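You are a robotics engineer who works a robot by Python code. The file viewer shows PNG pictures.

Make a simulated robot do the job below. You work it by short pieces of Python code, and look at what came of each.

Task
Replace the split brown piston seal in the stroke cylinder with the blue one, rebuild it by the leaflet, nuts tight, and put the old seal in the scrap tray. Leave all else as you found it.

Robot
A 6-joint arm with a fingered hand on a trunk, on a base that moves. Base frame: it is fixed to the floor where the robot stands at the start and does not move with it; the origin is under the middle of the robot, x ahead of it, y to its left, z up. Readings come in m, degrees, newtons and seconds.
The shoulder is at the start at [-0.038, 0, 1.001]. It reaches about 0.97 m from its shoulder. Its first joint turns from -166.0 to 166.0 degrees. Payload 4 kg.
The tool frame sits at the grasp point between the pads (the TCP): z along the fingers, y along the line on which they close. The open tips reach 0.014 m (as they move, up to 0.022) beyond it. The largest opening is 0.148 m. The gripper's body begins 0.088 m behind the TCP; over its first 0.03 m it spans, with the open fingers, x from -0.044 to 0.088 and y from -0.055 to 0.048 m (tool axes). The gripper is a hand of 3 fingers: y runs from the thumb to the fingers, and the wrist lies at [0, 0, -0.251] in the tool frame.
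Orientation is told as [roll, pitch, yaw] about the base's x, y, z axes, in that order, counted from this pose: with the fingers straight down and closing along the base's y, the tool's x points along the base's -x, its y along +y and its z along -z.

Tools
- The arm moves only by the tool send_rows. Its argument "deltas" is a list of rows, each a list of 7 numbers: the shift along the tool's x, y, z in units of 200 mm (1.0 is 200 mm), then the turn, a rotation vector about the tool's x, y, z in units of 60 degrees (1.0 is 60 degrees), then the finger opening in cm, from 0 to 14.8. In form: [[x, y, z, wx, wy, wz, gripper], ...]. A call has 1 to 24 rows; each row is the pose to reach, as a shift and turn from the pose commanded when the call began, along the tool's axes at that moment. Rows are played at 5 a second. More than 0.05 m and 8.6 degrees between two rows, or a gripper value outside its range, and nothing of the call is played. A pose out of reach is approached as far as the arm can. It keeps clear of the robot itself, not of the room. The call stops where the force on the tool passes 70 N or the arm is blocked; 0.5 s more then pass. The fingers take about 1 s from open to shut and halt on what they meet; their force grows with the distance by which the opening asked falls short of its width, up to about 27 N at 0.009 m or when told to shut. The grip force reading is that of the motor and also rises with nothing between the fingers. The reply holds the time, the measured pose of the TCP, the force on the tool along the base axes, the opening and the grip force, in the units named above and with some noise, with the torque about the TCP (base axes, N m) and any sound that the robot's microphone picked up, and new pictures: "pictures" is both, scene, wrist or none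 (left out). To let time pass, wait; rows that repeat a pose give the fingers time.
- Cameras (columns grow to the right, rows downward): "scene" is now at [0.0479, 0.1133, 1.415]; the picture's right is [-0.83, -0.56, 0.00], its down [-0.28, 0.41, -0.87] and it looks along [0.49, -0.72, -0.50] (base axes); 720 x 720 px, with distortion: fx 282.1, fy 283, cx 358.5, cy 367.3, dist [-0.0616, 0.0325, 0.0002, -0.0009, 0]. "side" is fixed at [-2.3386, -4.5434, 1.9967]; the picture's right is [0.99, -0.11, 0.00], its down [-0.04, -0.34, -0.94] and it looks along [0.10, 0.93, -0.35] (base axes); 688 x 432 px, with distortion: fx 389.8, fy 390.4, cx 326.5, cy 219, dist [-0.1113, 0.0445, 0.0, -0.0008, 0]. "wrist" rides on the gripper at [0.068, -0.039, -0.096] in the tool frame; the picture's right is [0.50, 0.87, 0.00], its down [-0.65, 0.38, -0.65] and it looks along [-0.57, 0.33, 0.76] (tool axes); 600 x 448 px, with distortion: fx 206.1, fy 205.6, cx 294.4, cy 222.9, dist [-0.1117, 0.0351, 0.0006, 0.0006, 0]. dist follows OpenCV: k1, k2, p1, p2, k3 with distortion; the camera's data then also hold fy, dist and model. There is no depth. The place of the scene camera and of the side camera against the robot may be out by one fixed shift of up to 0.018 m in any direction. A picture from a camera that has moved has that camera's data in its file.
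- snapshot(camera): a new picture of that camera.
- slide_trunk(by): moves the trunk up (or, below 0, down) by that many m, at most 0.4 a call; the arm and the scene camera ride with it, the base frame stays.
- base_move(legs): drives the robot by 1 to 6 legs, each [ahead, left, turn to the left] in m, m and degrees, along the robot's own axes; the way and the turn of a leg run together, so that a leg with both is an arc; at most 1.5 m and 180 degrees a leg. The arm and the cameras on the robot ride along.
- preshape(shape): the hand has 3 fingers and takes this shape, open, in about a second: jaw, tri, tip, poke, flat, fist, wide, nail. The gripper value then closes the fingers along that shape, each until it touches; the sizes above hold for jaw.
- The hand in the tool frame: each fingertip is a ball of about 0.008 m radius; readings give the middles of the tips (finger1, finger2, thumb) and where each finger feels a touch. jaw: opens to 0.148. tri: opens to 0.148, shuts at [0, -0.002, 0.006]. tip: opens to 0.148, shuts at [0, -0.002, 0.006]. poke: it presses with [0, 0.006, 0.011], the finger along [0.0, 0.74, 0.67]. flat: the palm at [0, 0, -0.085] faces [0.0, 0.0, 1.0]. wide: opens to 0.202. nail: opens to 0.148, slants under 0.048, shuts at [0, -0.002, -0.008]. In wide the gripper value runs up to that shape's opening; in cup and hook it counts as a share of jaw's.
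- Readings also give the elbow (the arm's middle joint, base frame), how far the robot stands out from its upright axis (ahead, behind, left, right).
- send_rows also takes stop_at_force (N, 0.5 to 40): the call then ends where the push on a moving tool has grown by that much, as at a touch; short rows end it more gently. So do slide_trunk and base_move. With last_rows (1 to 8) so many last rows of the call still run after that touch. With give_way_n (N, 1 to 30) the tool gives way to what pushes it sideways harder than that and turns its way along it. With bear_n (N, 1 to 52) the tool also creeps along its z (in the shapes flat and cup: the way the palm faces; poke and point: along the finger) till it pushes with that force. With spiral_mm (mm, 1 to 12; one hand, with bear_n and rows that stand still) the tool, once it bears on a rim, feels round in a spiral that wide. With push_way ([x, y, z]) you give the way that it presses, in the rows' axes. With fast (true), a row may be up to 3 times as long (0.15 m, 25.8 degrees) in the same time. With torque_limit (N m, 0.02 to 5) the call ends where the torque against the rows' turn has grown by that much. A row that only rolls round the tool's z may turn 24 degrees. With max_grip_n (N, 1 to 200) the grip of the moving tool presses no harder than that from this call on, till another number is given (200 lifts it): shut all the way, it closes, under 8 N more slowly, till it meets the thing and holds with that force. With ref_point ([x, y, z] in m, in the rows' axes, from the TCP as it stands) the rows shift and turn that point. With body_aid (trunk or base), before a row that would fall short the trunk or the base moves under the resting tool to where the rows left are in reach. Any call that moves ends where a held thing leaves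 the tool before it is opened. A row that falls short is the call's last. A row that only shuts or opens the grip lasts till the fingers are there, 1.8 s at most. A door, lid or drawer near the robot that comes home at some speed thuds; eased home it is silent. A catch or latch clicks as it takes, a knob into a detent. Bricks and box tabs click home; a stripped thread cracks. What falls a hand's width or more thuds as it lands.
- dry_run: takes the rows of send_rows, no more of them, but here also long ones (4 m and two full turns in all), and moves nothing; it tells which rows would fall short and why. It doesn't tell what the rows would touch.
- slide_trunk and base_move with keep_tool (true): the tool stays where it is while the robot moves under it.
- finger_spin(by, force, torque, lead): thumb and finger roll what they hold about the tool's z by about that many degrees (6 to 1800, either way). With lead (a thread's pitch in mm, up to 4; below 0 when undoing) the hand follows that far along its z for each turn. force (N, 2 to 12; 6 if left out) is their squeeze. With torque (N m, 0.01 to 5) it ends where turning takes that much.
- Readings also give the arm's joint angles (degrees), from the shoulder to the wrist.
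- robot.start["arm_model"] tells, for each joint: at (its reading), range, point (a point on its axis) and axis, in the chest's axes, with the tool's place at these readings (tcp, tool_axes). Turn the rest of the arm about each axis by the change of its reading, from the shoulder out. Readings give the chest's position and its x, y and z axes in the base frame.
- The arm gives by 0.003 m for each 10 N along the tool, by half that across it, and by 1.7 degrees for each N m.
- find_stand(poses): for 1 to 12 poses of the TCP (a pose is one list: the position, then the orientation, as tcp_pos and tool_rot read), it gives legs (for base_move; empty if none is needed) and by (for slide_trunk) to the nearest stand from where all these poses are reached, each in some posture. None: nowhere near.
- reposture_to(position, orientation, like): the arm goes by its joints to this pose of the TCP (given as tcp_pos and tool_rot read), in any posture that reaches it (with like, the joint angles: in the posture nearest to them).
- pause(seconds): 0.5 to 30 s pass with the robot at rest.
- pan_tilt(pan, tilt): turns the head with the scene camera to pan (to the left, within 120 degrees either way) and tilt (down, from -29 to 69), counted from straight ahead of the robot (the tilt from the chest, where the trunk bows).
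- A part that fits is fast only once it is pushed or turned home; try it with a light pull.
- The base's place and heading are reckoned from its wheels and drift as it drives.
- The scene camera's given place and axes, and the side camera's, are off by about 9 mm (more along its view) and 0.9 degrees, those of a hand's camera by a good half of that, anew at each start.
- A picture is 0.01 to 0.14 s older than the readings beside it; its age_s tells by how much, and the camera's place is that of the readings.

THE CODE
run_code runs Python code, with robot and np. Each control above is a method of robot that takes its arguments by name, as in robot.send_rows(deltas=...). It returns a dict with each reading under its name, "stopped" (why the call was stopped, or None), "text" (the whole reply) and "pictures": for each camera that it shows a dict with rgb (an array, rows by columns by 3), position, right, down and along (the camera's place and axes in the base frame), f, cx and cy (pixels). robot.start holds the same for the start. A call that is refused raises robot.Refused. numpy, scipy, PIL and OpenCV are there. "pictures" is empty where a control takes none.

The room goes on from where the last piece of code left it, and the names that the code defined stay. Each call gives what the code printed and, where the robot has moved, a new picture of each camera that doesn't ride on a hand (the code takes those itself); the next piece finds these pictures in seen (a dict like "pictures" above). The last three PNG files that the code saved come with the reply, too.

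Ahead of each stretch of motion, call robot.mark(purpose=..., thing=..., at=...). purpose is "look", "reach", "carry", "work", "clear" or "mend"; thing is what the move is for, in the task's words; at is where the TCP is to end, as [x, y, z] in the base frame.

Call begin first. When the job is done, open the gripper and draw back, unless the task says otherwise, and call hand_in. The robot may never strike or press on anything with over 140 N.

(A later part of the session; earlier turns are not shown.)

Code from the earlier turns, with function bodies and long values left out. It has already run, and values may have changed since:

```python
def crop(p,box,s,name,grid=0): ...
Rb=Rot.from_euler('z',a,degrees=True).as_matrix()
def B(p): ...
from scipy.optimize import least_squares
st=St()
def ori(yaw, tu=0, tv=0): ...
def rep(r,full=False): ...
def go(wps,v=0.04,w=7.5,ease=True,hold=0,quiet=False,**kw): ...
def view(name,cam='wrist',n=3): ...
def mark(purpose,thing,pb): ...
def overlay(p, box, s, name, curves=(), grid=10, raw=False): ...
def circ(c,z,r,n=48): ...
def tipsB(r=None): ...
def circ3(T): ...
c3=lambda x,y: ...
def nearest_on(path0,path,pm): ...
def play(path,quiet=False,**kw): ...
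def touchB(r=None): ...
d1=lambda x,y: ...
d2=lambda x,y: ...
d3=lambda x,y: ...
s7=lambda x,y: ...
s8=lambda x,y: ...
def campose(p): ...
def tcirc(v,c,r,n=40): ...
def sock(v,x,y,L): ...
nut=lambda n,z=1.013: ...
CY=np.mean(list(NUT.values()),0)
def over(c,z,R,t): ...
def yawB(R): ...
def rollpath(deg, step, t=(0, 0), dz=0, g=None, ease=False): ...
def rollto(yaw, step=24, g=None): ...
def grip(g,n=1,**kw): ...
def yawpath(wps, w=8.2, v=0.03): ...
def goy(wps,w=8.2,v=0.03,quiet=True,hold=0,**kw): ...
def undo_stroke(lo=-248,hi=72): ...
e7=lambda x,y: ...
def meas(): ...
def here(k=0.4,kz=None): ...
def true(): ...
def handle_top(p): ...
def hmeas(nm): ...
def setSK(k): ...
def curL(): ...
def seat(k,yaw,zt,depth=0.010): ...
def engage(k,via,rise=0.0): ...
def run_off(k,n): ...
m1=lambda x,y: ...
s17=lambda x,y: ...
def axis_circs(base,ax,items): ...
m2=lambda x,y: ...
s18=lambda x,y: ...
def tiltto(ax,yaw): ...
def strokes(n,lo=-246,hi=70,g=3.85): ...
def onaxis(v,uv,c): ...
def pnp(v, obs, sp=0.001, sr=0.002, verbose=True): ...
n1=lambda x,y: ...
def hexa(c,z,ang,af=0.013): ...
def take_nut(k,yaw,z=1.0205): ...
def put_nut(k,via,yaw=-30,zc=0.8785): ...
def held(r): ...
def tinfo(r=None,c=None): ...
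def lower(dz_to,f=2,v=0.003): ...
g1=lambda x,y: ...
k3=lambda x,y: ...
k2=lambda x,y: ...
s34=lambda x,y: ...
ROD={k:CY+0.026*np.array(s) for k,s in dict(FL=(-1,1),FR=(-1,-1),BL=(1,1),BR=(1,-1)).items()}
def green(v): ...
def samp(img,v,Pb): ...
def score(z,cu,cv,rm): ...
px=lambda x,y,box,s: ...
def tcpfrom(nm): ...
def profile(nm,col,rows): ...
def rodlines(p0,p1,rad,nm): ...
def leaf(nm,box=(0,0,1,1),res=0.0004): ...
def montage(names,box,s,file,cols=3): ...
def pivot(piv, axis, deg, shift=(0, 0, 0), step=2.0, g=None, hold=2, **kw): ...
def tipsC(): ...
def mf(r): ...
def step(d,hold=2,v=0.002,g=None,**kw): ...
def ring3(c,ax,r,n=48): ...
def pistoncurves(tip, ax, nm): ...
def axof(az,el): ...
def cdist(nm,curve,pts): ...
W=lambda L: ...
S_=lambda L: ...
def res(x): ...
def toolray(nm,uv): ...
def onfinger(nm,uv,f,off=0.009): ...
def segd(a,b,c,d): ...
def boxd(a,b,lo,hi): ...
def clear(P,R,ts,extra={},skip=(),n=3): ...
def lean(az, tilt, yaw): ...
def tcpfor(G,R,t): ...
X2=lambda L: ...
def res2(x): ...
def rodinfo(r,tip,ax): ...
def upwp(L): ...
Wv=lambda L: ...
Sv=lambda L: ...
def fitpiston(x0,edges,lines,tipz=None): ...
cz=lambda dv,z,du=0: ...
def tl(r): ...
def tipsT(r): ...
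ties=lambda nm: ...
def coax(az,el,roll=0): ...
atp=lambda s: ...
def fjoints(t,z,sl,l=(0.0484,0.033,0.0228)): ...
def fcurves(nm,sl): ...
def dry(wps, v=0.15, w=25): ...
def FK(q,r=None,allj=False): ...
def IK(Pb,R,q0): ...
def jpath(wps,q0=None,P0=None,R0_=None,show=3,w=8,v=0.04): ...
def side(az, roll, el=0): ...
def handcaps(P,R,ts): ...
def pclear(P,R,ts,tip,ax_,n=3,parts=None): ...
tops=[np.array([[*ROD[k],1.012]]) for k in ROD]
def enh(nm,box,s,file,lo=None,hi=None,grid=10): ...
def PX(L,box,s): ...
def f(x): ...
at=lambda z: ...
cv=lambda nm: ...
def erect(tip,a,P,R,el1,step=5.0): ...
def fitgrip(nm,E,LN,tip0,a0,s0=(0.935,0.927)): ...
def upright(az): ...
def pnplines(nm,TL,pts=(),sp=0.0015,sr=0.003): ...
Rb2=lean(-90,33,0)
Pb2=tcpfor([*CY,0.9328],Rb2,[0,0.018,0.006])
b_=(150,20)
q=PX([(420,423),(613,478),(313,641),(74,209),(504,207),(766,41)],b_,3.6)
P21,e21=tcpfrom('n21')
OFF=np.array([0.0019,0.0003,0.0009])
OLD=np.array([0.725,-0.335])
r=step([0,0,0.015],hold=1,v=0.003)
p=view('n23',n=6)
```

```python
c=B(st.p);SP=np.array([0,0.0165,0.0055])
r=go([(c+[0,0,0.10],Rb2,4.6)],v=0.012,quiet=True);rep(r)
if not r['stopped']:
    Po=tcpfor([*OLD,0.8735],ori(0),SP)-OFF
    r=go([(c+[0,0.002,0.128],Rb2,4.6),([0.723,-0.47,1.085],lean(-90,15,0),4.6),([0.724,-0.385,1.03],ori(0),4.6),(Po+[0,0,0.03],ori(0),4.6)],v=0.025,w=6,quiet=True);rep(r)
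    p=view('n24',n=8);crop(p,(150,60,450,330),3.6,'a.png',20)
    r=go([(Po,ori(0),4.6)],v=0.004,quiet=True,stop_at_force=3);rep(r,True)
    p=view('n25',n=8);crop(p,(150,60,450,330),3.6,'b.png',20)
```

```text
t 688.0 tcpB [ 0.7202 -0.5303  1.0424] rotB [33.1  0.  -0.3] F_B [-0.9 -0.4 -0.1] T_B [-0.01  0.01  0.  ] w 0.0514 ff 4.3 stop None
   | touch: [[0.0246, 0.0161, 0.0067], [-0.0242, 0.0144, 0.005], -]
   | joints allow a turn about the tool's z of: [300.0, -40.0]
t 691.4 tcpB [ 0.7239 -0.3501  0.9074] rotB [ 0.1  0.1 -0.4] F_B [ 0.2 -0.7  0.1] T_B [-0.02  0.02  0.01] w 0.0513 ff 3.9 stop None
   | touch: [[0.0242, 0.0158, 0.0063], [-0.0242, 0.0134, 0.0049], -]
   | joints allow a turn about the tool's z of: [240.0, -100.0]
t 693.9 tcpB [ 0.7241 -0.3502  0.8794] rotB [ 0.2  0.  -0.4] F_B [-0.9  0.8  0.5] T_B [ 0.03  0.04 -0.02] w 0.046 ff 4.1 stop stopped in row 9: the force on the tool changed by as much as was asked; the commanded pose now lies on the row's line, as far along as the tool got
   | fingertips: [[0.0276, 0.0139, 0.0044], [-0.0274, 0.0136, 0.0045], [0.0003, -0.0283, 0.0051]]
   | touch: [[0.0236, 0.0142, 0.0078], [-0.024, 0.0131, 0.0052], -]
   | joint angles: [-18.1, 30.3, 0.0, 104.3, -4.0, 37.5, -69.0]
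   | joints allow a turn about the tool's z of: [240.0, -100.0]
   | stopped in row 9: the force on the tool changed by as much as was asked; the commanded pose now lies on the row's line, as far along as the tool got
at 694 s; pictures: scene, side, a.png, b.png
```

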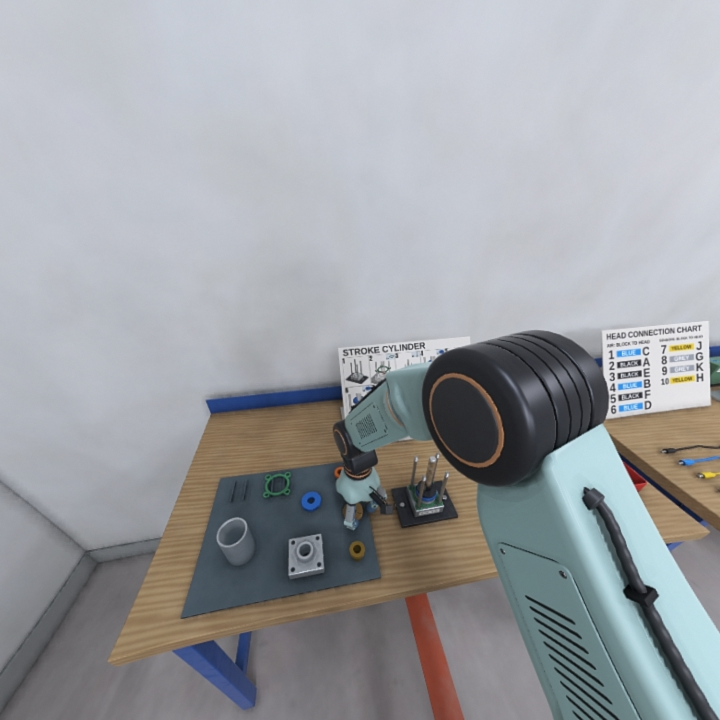

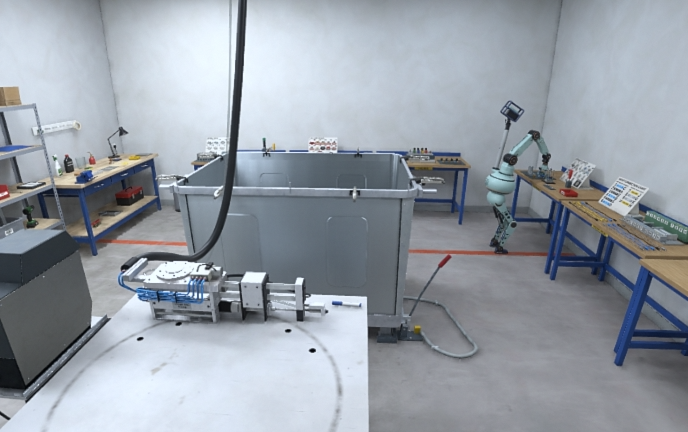

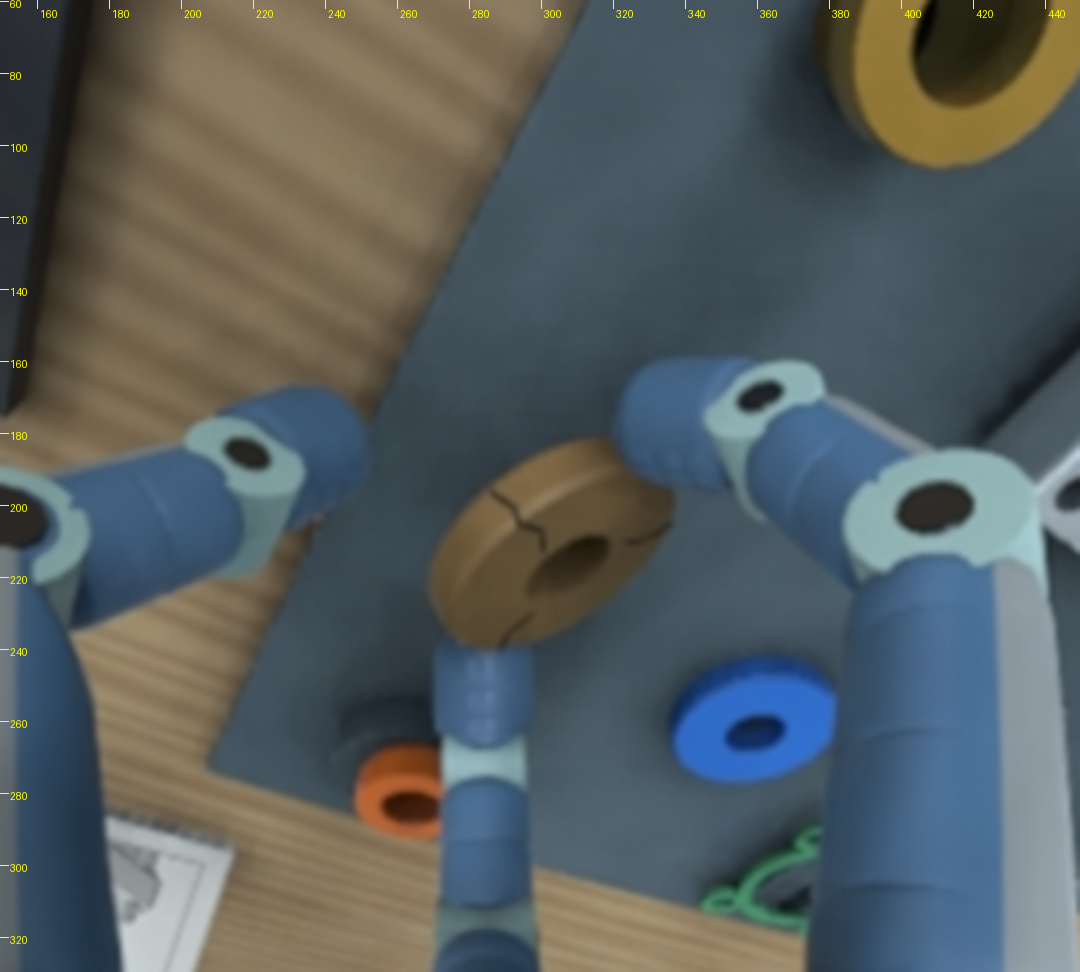

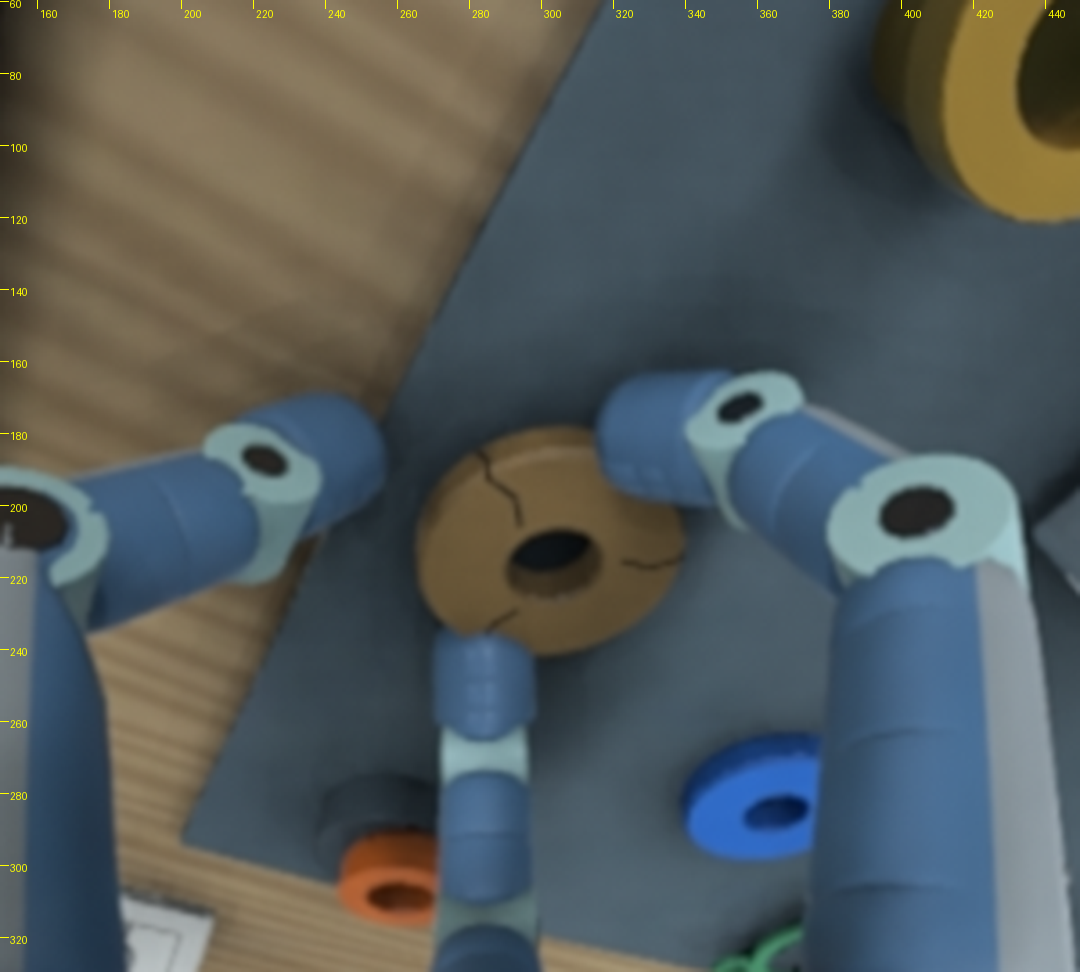

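```python
c=B(st.p);NEW=np.array([0.7697,-0.2396]);SP=np.array([0,0.0168,0.006]);OFF=np.array([0.0013,0.0005,0.0008])
mark('clear','split brown piston seal',c+[0,0,0.03])
r=play([(st.p,st.R,g) for g in (5.6,6.6,7.0)],quiet=True)
Pn=tcpfor([*NEW,0.8738],ori(0),SP)-OFF
mark('reach','blue seal',Pn)
r=go([(c+[0.002,0.004,0.025],ori(0),7.0),((c+Pn)/2+[0,0,0.045],ori(0),7.0),(Pn+[0,0,0.028],ori(0),7.0)],v=0.018,quiet=True,hold=1);rep(r)
p=view('n26',n=8);overlay('n26',(190,110,400,290),5,'a.png',[circ(NEW,0.876,0.0089),circ(NEW,0.8748,0.0243)])
p=view('n26s','scene',n=4)
```

```text
t 697.6 tcpB [ 0.7697 -0.2559  0.9087] rotB [ 0.1  0.  -0.3] F_B [ 0.3  0.2 -0.2] T_B [-0.    0.02  0.01] w 0.0698 ff 0.0 stop None
   | joints allow a turn about the tool's z of: [230.0, -110.0]
at 698 s; pictures: scene, side, a.png
```

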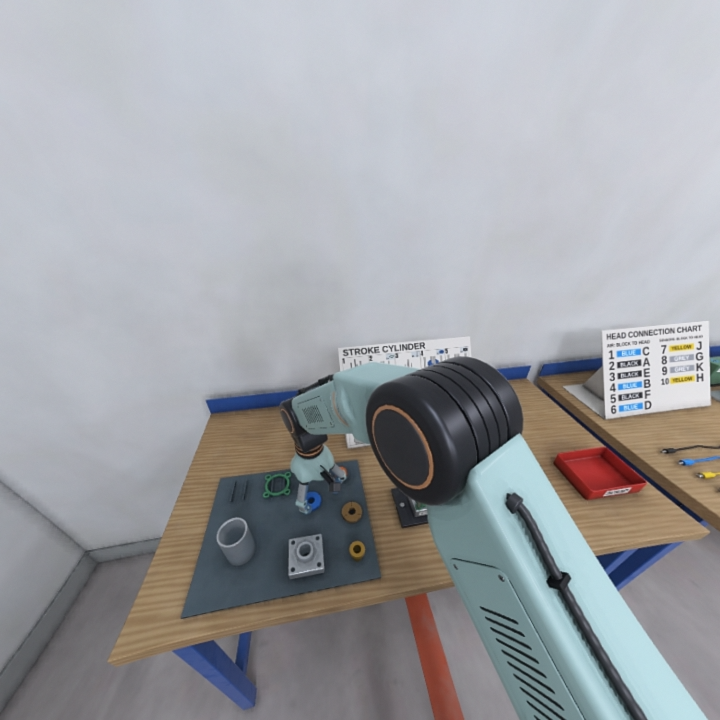

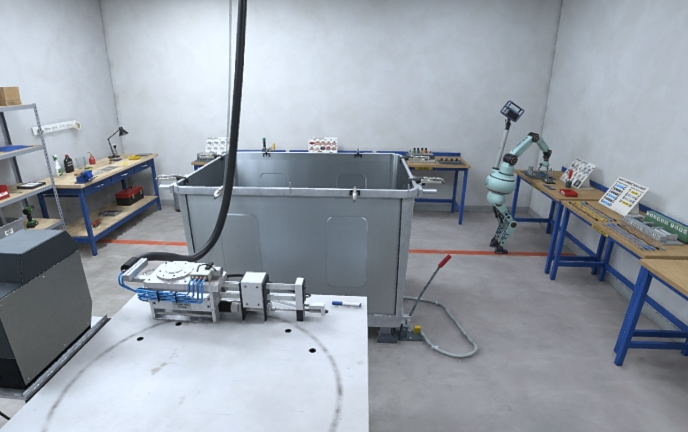

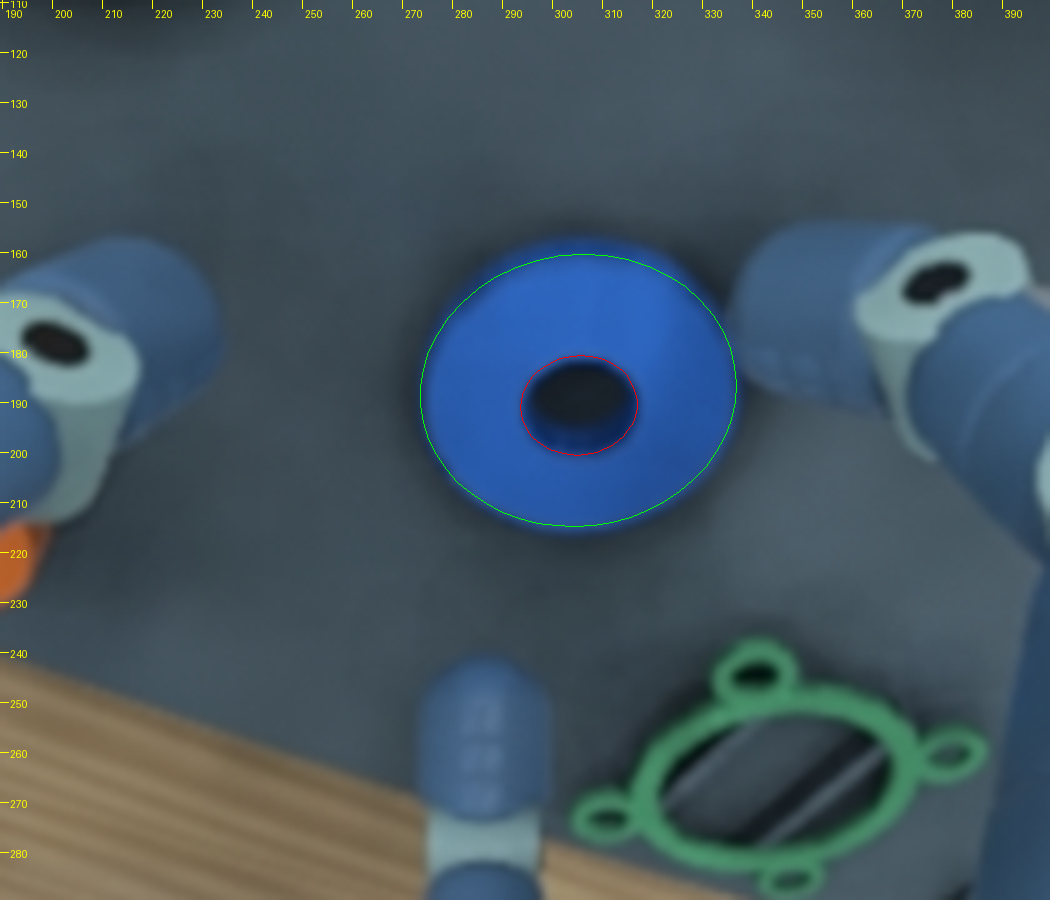

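```python
OFF=tcpfrom('n26')[0]-B(st.p);print(OFF);OFF=np.array([0.002,0.0006,0.0008])
Pn=tcpfor([*NEW,0.8738],ori(0),SP)-OFF
r=go([(Pn,ori(0),6.8)],v=0.005,quiet=True,stop_at_force=2.5);rep(r);tinfo(r,NEW)
r=grip(4.6,1,max_grip_n=4);rep(r,True);tinfo(r,NEW)
```

```text
[0.0035 0.0008 0.0023]
t 699.4 tcpB [ 0.7701 -0.2561  0.8818] rotB [ 0.1  0.  -0.3] F_B [0.  0.3 0.6] T_B [ 0.03  0.01 -0.01] w 0.0689 ff 0.0 stop None
   | touch: [[0.0383, 0.021, 0.0152], [-0.0379, 0.0197, 0.0148], -]
   | joints allow a turn about the tool's z of: [230.0, -110.0]
   tip r 0.0358 az  172 z 0.8761 | touch r 0.0370 az  173 z 0.8674
   tip r 0.0379 az    5 z 0.8765 | touch r 0.0396 az    4 z 0.8678
   tip r 0.0606 az  -89 z 0.8760
t 704.5 tcpB [ 0.77   -0.256   0.8817] rotB [ 0.1  0.  -0.3] F_B [-0.7  0.1  0.8] T_B [-0.04  0.02 -0.01] w 0.0529 ff 4.3 stop None
   | mean force: [0.1, -0.02, 0.49]
   | fingertips: [[0.03, 0.0153, 0.0054], [-0.0301, 0.0163, 0.0053], [0.0, -0.0323, 0.0048]]
   | touch: [[0.0241, 0.0154, 0.0083], [-0.0248, 0.0156, 0.0085], -]
   | joint angles: [-25.8, 39.5, 0.0, 85.9, -4.8, 47.1, -61.3]
   | joints allow a turn about the tool's z of: [230.0, -110.0]
   tip r 0.0285 az -177 z 0.8771 | touch r 0.0226 az -177 z 0.8742
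   tip r 0.0316 az   -1 z 0.8772 | touch r 0.0263 az   -3 z 0.8740
   tip r 0.0491 az  -88 z 0.8776
at 705 s; pictures: scene, side
```

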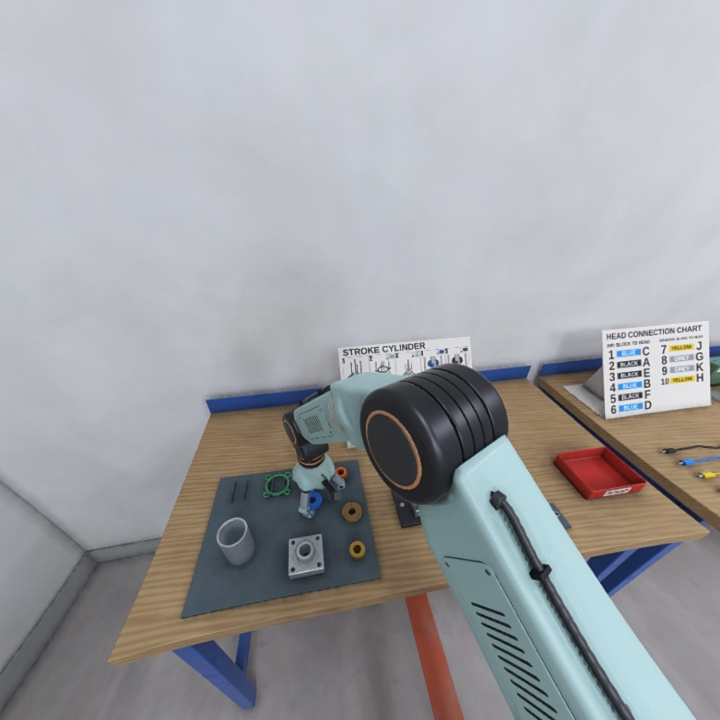

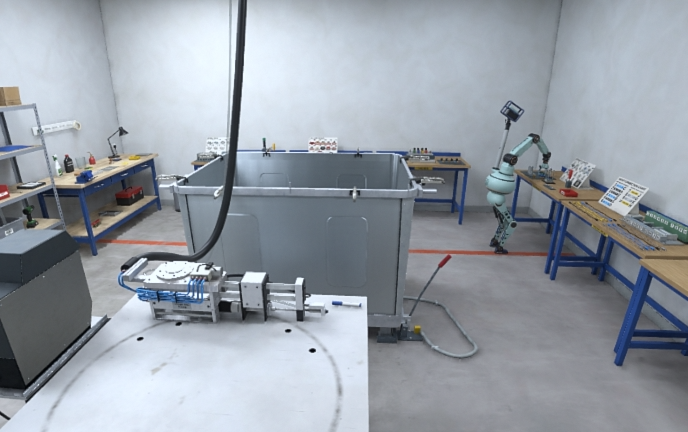

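```python
r=step([0,0,-0.0035],hold=2,v=0.0015);print(r['fingertips'],r.get('touch'),r['width']);tinfo(r,NEW)
```

```text
d [ 0.   0.  -3.5] tcp [ 0.7679 -0.2556  0.8803] F [-0.5  0.2  5. ] mean [-0.54  0.16  6.43] T [0.12 0.05 0.  ] ff 3.9 [] 
[[0.0297, 0.0148, 0.005], [-0.0302, 0.0148, 0.0051], [0.0, -0.0323, 0.0048]] [[0.0264, 0.0172, 0.01], [-0.0247, 0.0148, 0.0077], None] 0.0534
   tip r 0.0303 az -177 z 0.8762 | touch r 0.0270 az  178 z 0.8712
   tip r 0.0297 az   -3 z 0.8762 | touch r 0.0242 az   -4 z 0.8736
   tip r 0.0487 az  -91 z 0.8760
at 708 s; pictures: scene, side
```

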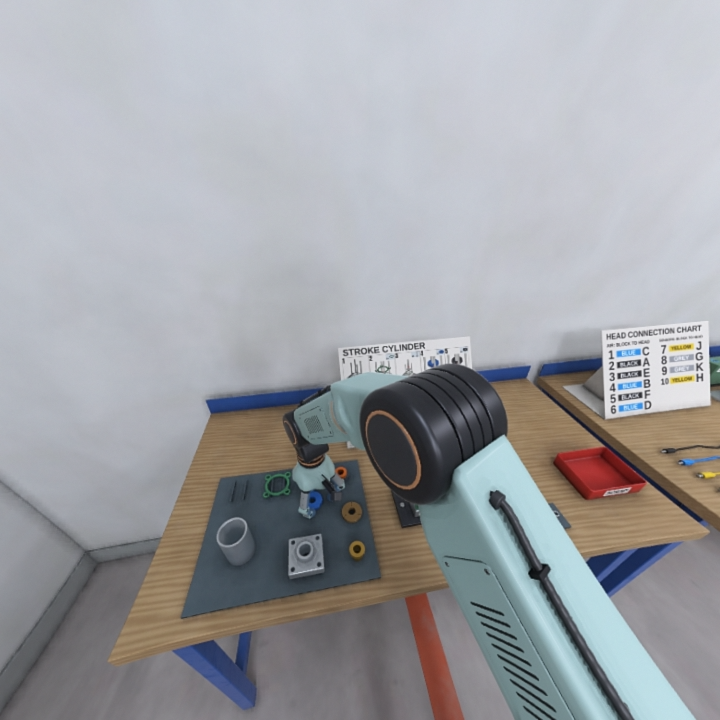

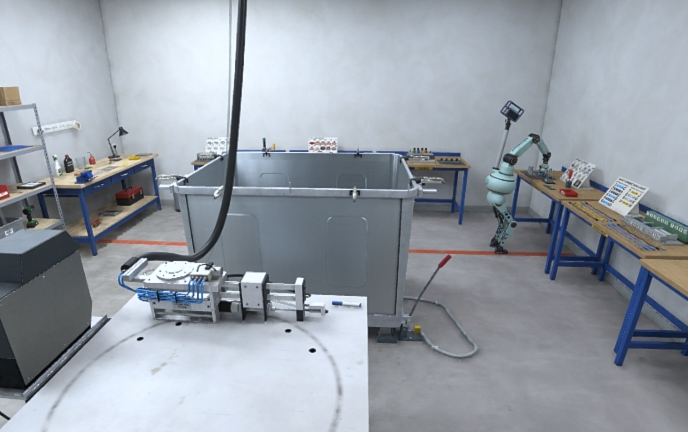

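```python
mark('carry','blue seal',[CY[0],CY[1]-0.015,0.946])
r=step([0,0,0.016],hold=1,v=0.003);print(r['fingertips'],r.get('touch'),r['width']);tinfo(r,NEW)
p=view('n27',n=8);crop(p,(220,130,400,290),6,'a.png',10)
```

```text
d [ 0.  0. 16.] tcp [ 0.77   -0.2565  0.8818] F [1.  0.3 0.1] mean [0.96 0.28 0.1 ] T [ 0.01 -0.04 -0.01] ff 4.4 [] stopped in row 3: the held thing left the tool; the commanded pose is now the measured one
[[0.0297, 0.0148, 0.005], [-0.0302, 0.0148, 0.0051], [0.0, -0.0323, 0.0048]] [[0.0247, 0.0156, 0.008], [-0.0242, 0.0143, 0.0081], None] 0.0534
   tip r 0.0283 az -175 z 0.8776 | touch r 0.0233 az -176 z 0.8746
   tip r 0.0318 az   -5 z 0.8775 | touch r 0.0259 az   -7 z 0.8745
   tip r 0.0496 az  -89 z 0.8777
at 710 s; pictures: scene, side, a.png
```

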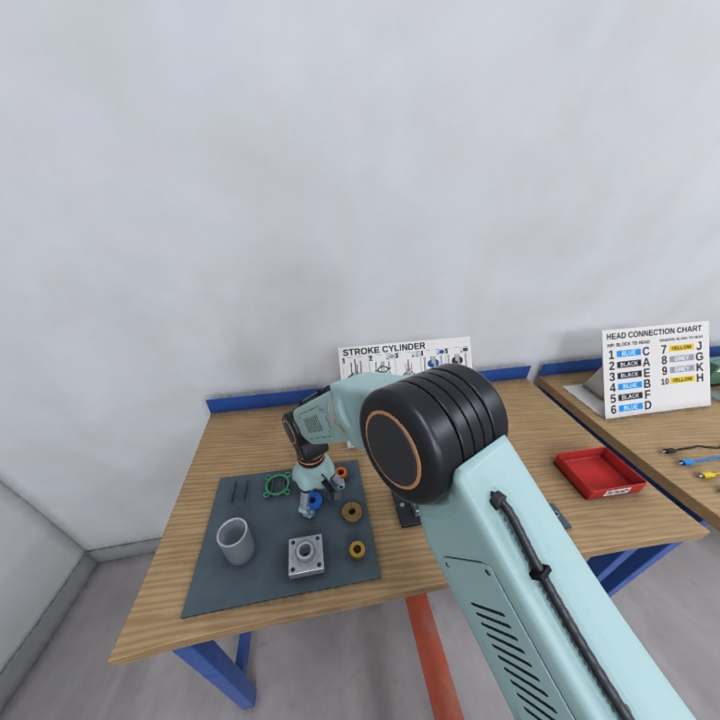

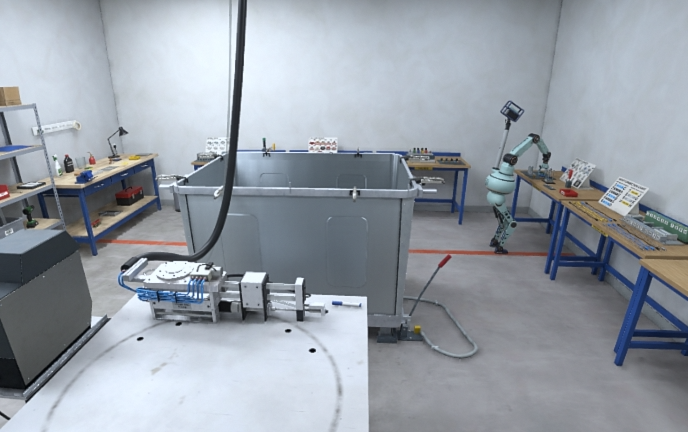

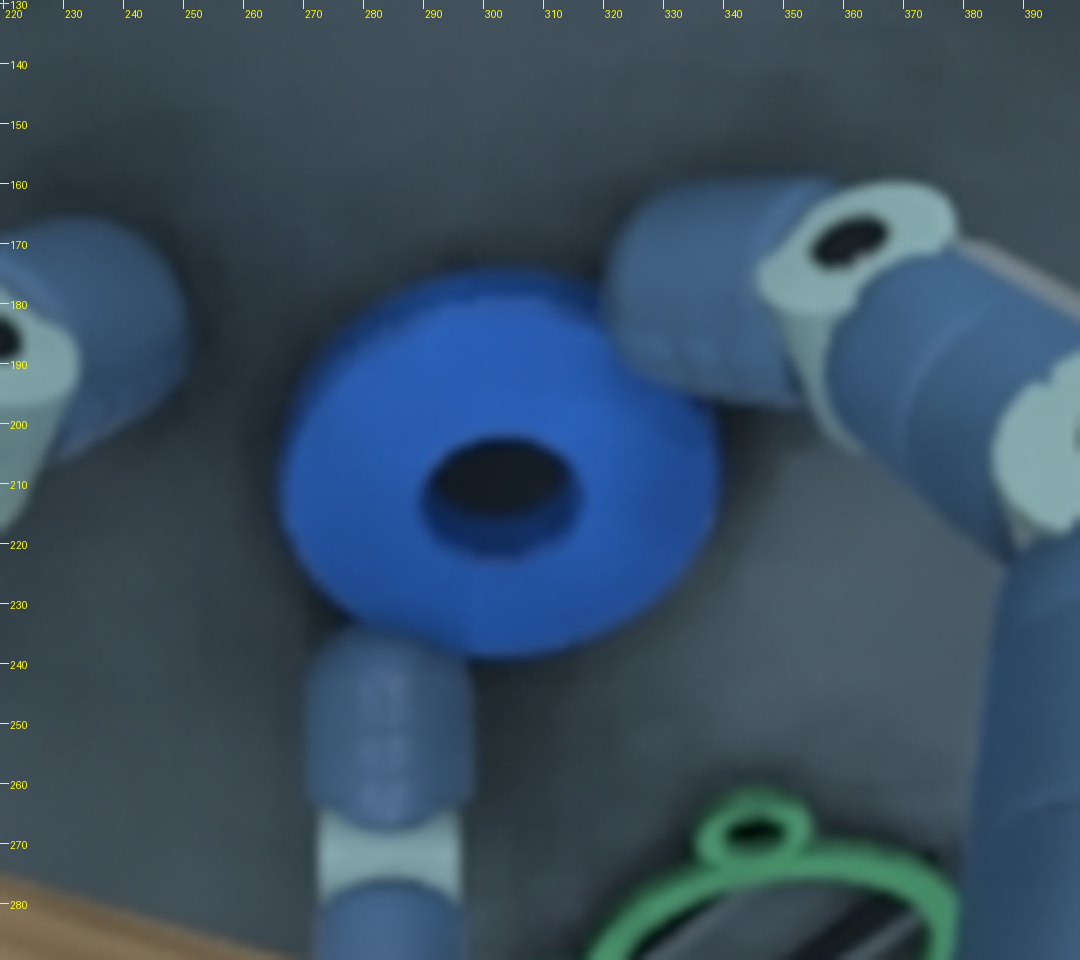

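```python
st.R=ori(0)
r=step([0,0,0.014],hold=1,v=0.003);print(r['fingertips'],r.get('touch'),r['width']);tinfo(r,NEW)
p=view('n28',n=8);crop(p,(220,130,400,290),6,'a.png',10)
```

```text
d [ 0.  0. 14.] tcp [ 0.7693 -0.2554  0.8957] F [0.6 0.2 0.3] mean [0.57 0.21 0.3 ] T [0.02 0.   0.  ] ff 4.8 [] 
[[0.0297, 0.0148, 0.005], [-0.0302, 0.0148, 0.0051], [0.0, -0.0323, 0.0048]] [[0.0252, 0.0161, 0.008], [-0.0239, 0.0137, 0.0083], None] 0.0534
   tip r 0.0289 az -177 z 0.8915 | touch r 0.0244 az  180 z 0.8885
   tip r 0.0310 az   -3 z 0.8914 | touch r 0.0248 az   -6 z 0.8882
   tip r 0.0485 az  -89 z 0.8916
at 715 s; pictures: scene, side, a.png
```

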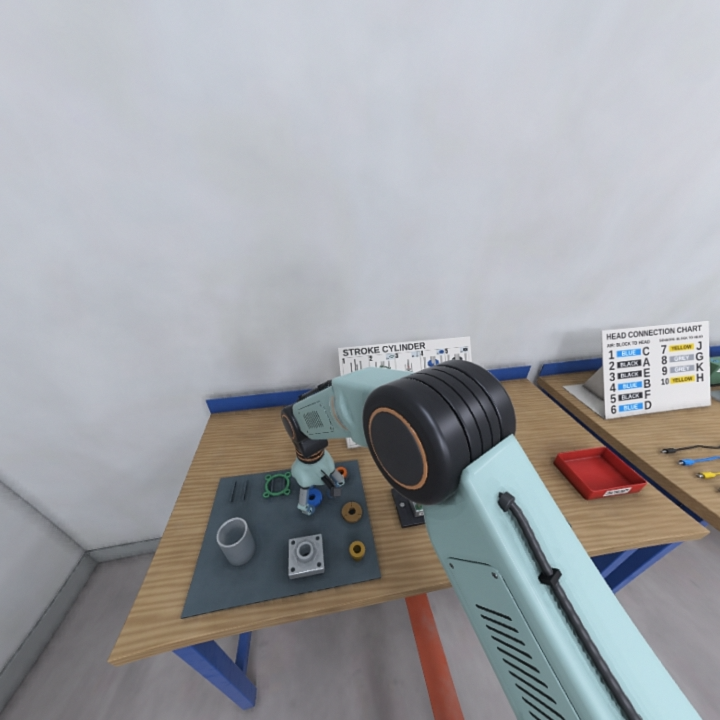

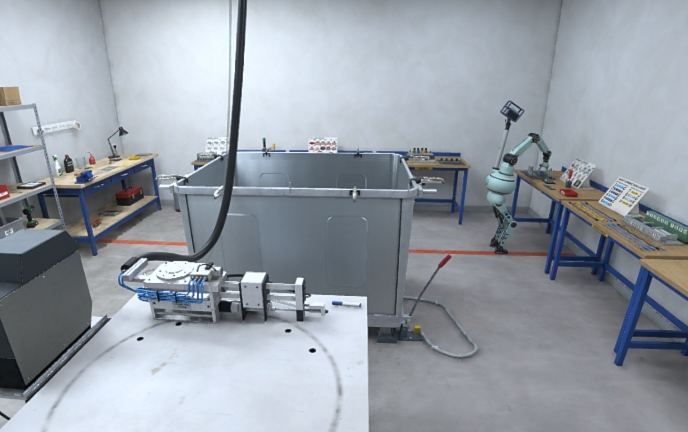

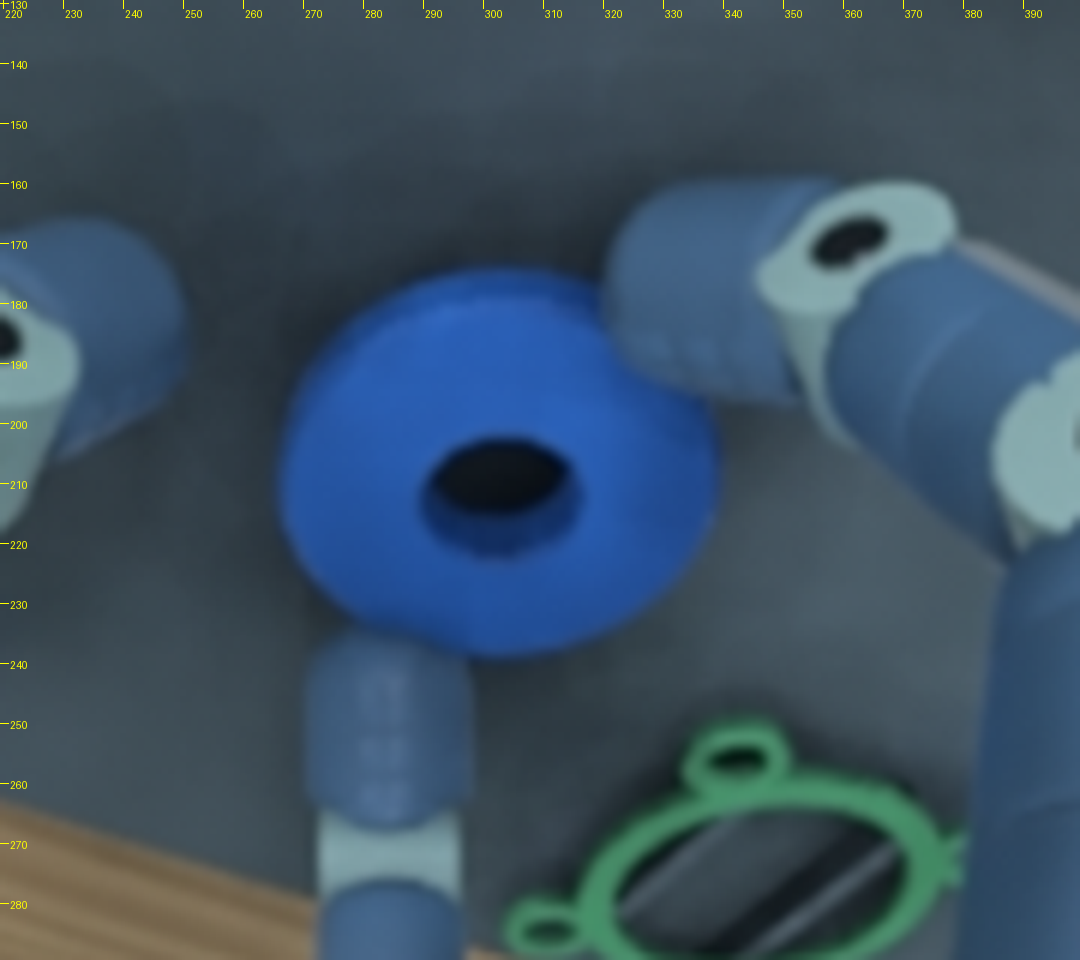

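```python
def fitring(nm,hole,outer,c0,rh=0.0089,ro=0.0243,dzo=-0.0012,free=True):
    def f(x):
        a=np.array([x[3],x[4],1.]);a/=np.linalg.norm(a)
        return np.r_[cdist(nm,ring3(x[:3],a,x[5],90),hole),cdist(nm,ring3(x[:3]+a*dzo,a,ro,120),outer),x[3:5]/(0.05 if free else 0.001),(x[5]-rh)/0.0004]
    s=least_squares(f,[*c0,1e-3,1e-3,rh],x_scale=[.001]*3+[.01]*2+[.001],loss='soft_l1');P=tcpfrom(nm)[0];R=Rb.T@campose(nm)[1]
    print(s.x,np.abs(s.fun).mean(),'tool',R.T@(s.x[:3]-P));return s.x[:3],R.T@(s.x[:3]-P)
b_=(220,130)
cN,HT=fitring('n28',PX([(420,500),(440,460),(500,435),(560,452),(583,497),(560,540),(500,560),(440,543)],b_,6),PX([(282,520),(305,580),(350,620),(500,658),(600,638),(690,570),(720,490)],b_,6),[*NEW,0.889])
OFF=np.array([0.0018,0.0004,0.001])
Pt=tcpfor([*CY,1.047],ori(0),HT)-OFF;print(Pt)
c=B(st.p)
r=go([([c[0]-0.005,c[1]-0.03,0.95],ori(0),4.6),([0.735,-0.42,1.055],ori(0),4.6),([Pt[0],Pt[1]+0.012,1.068],ori(0),4.6),(Pt,ori(0),4.6)],v=0.016,quiet=True,hold=1);rep(r,True)
p=view('n29',n=10);crop(p,(200,100,400,290),5.5,'a.png',10)
p=view('n29s','scene',n=6);crop(p,(390,420,470,500),13,'b.png',10)
```

```text
[ 0.7682 -0.2439  0.8938 -0.0333 -0.0005  0.0087] 0.30996313204580567 tool [0.0025 0.0126 0.0029]
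[ 0.7222 -0.5273  1.0489]
t 722.6 tcpB [ 0.7208 -0.5267  1.0462] rotB [ 0.1  0.  -0.3] F_B [-0.4  0.1  0.4] T_B [-0.03 -0.02 -0.01] w 0.0532 ff 4.0 stop None
   | mean force: [-0.28, 0.11, -0.31]
   | fingertips: [[0.0297, 0.0148, 0.005], [-0.0302, 0.0148, 0.0051], [0.0, -0.0323, 0.0048]]
   | touch: [[0.0248, 0.0153, 0.0085], [-0.0241, 0.0141, 0.0085], -]
   | joint angles: [2.9, 11.7, 0.0, 102.4, 0.6, 57.6, -93.4]
   | joints allow a turn about the tool's z of: [260.0, -80.0]
at 726 s; pictures: scene, side, a.png, b.png
```

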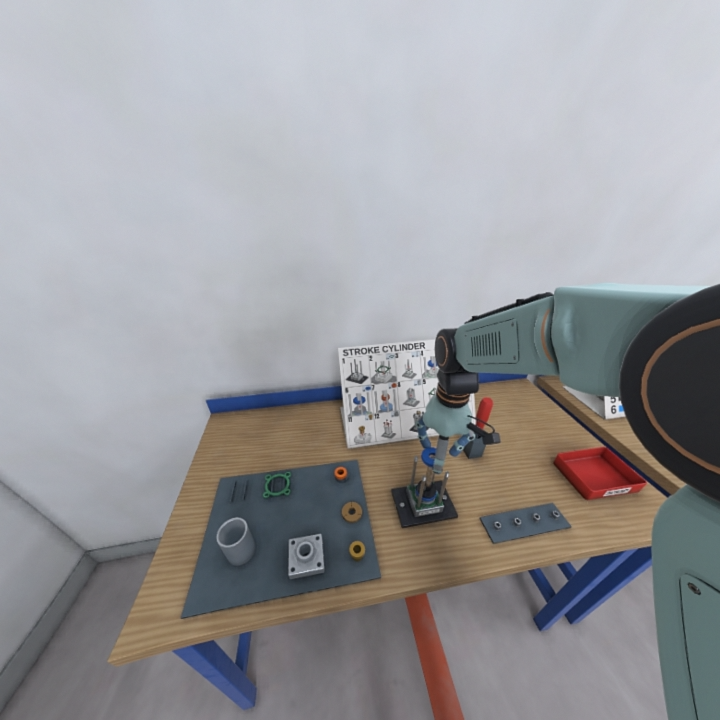

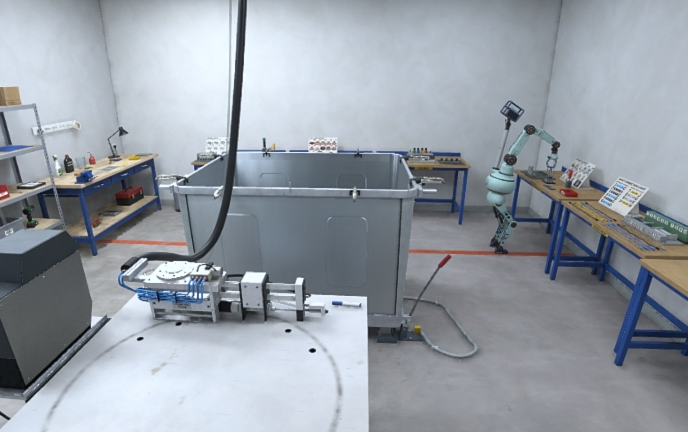

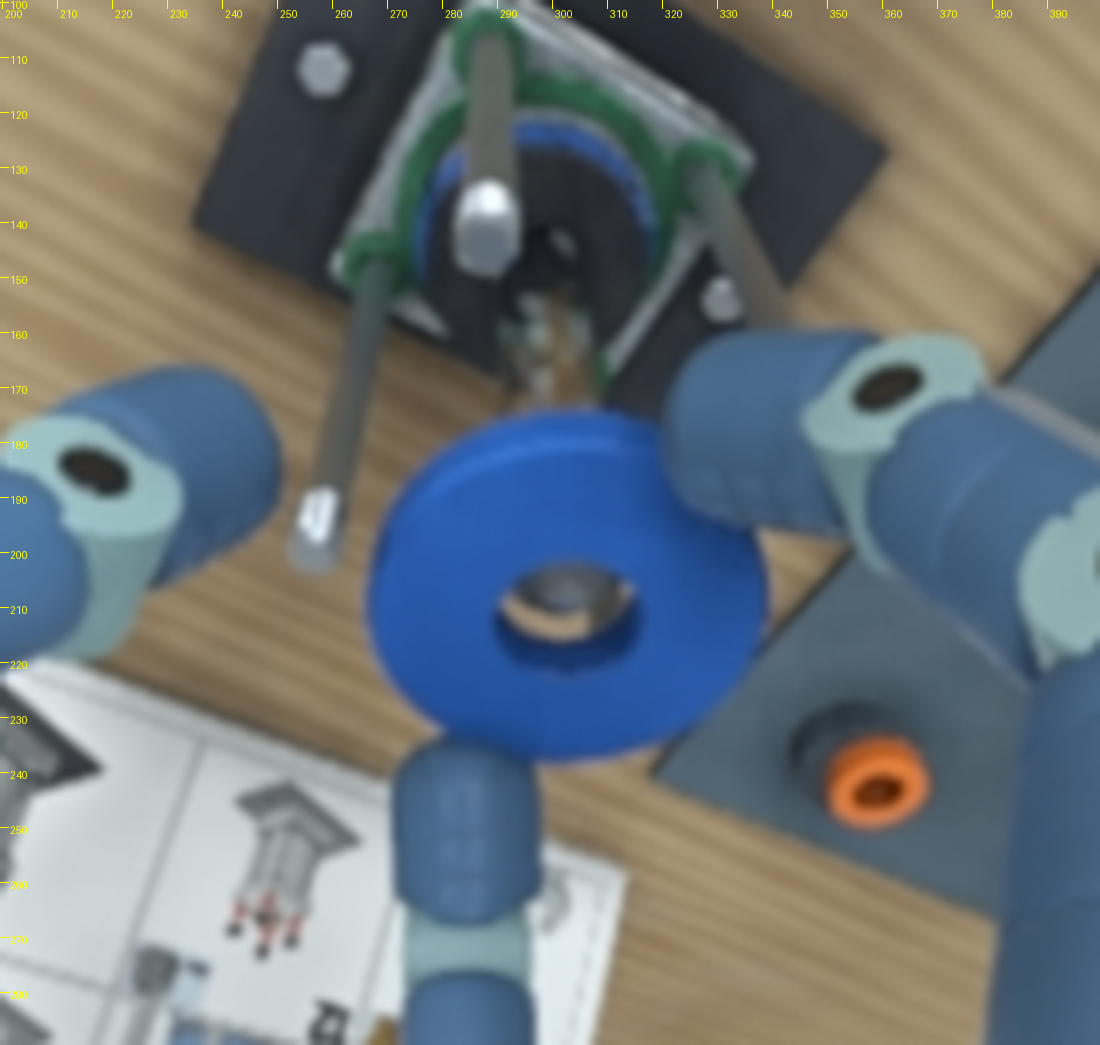

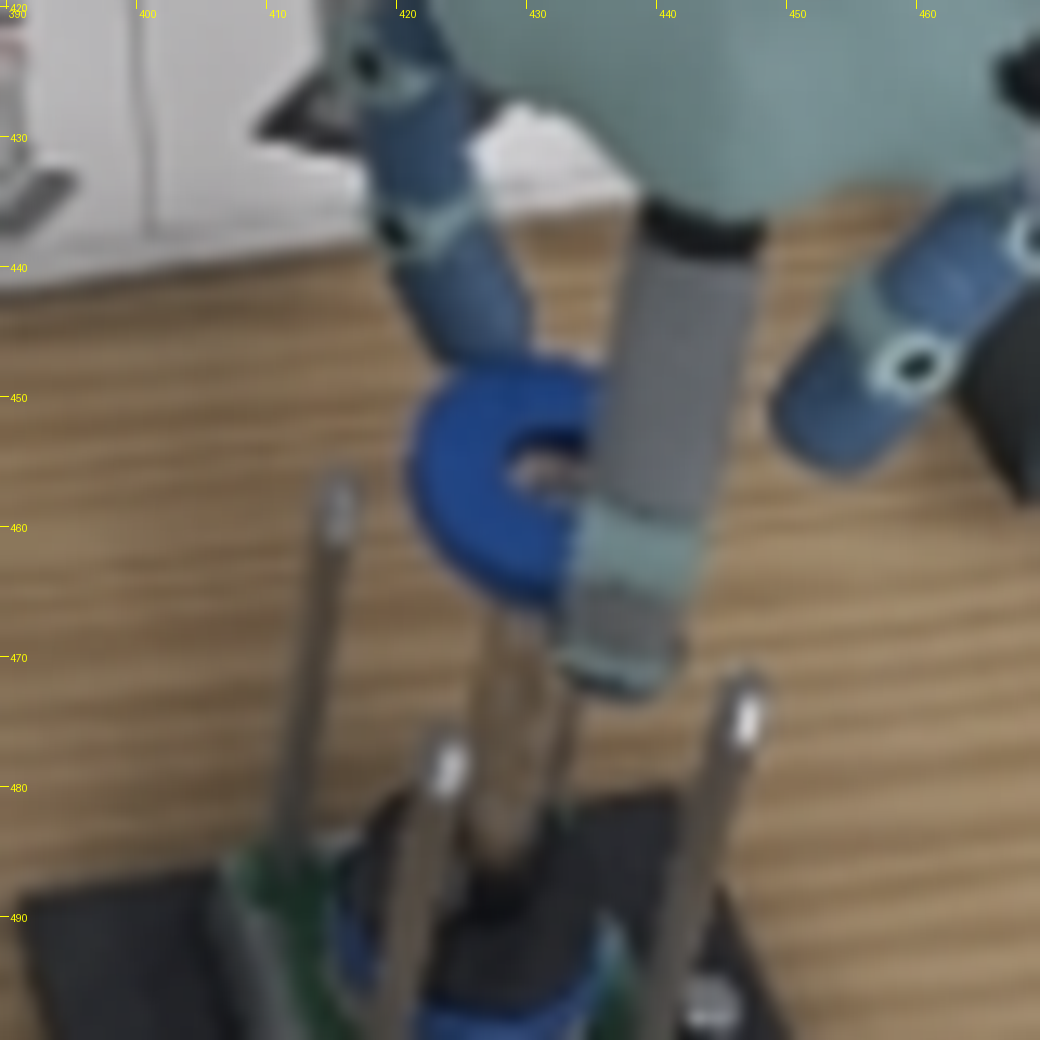

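```python
b_=(200,100)
q=PX([(487,248),(314,553),(324,69),(890,151),(722,299),(650,773),(192,222)],b_,5.5)
pnp('n29',[([*ROD['FR'],1.012],q[0]),([*ROD['BR'],1.012],q[1]),('boltR',q[2]),('plFL',q[3]),('boltL',q[4]),('matBR',q[5]),('plBR',q[6])]);P29,e29=tcpfrom('n29');print(P29,e29,B(st.p),P29-B(st.p))
R29=Rb.T@campose('n29')[1]
hp=PX([(493,620),(515,582),(568,560),(620,575),(643,617),(620,657),(568,675),(515,660)],b_,5.5)
for zt_ in (0.005,0.007):
    z=P29[2]-zt_;s=least_squares(lambda x:cdist('n29',circ(x[:2],z,x[2]),hp),[*CY,0.009],x_scale=.001);print(zt_,z,s.x,R29.T@(np.r_[s.x[:2],z]-P29))
rp=PX([(512,590),(535,607),(570,614),(605,607),(628,592)],b_,5.5)
s2=least_squares(lambda x:cdist('n29',circ(x[:2],1.031,0.0069),rp),[*CY],x_scale=.001);print('rod top',s2.x)
overlay('n29',(275,185,330,235),18,'a.png',[circ(s.x[:2],z,s.x[2]),circ(s.x[:2],z-0.009,s.x[2]),circ(CY,1.031,0.0069)])
```

```text
n29 dv [-0.3 -0.4  0.2] [-0.05  0.01 -0.01] res [[-0.4, -0.1], [0.4, 0.0], [0.1, 0.3], [-0.2, 0.0], [0.3, -0.1], [-0.0, 0.2], [-0.1, -0.2]]
[ 0.7217 -0.5284  1.0485] [ 0.0607  0.0404 -0.2951] [ 0.7222 -0.5273  1.0489] [-0.0005 -0.0011 -0.0004]
0.005 1.0435 [ 0.7201 -0.5153  0.0088] [0.0017 0.0131 0.005 ]
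0.007 1.0415 [ 0.7214 -0.5144  0.0089] [0.0004 0.014  0.007 ]
rod top [ 0.7218 -0.5132]
at 726 s; pictures: a.png
```

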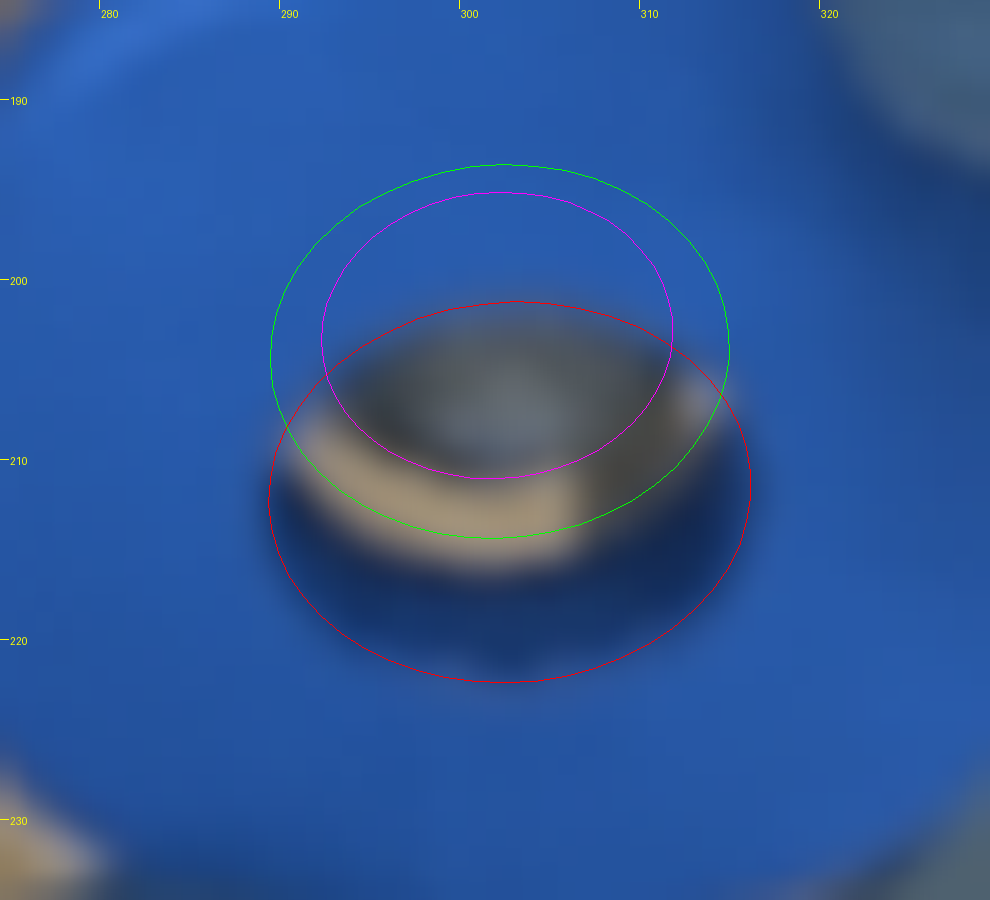

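```python
c=B(st.p)
r=go([(c+[0.0002,0.0005,-0.003],ori(0),4.6),(c+[0.0002,0.0005,-0.016],ori(0),4.6)],v=0.003,quiet=True,stop_at_force=2.5);rep(r,True)
p=view('n30',n=6);crop(p,(240,150,360,260),8,'a.png',10)
```

```text
t 729.9 tcpB [ 0.7211 -0.5256  1.0321] rotB [ 0.1  0.  -0.3] F_B [-0.  -0.4  0.1] T_B [-0.04 -0.02  0.02] w 0.0459 ff 0.1 stop None
   | fingertips: [[0.0272, 0.0164, 0.0051], [-0.0248, 0.0163, 0.0058], [-0.0003, -0.0315, 0.0066]]
   | joint angles: [2.8, 12.8, 0.0, 103.6, 0.6, 55.3, -93.3]
   | joints allow a turn about the tool's z of: [260.0, -80.0]
at 730 s; pictures: scene, side, a.png
```

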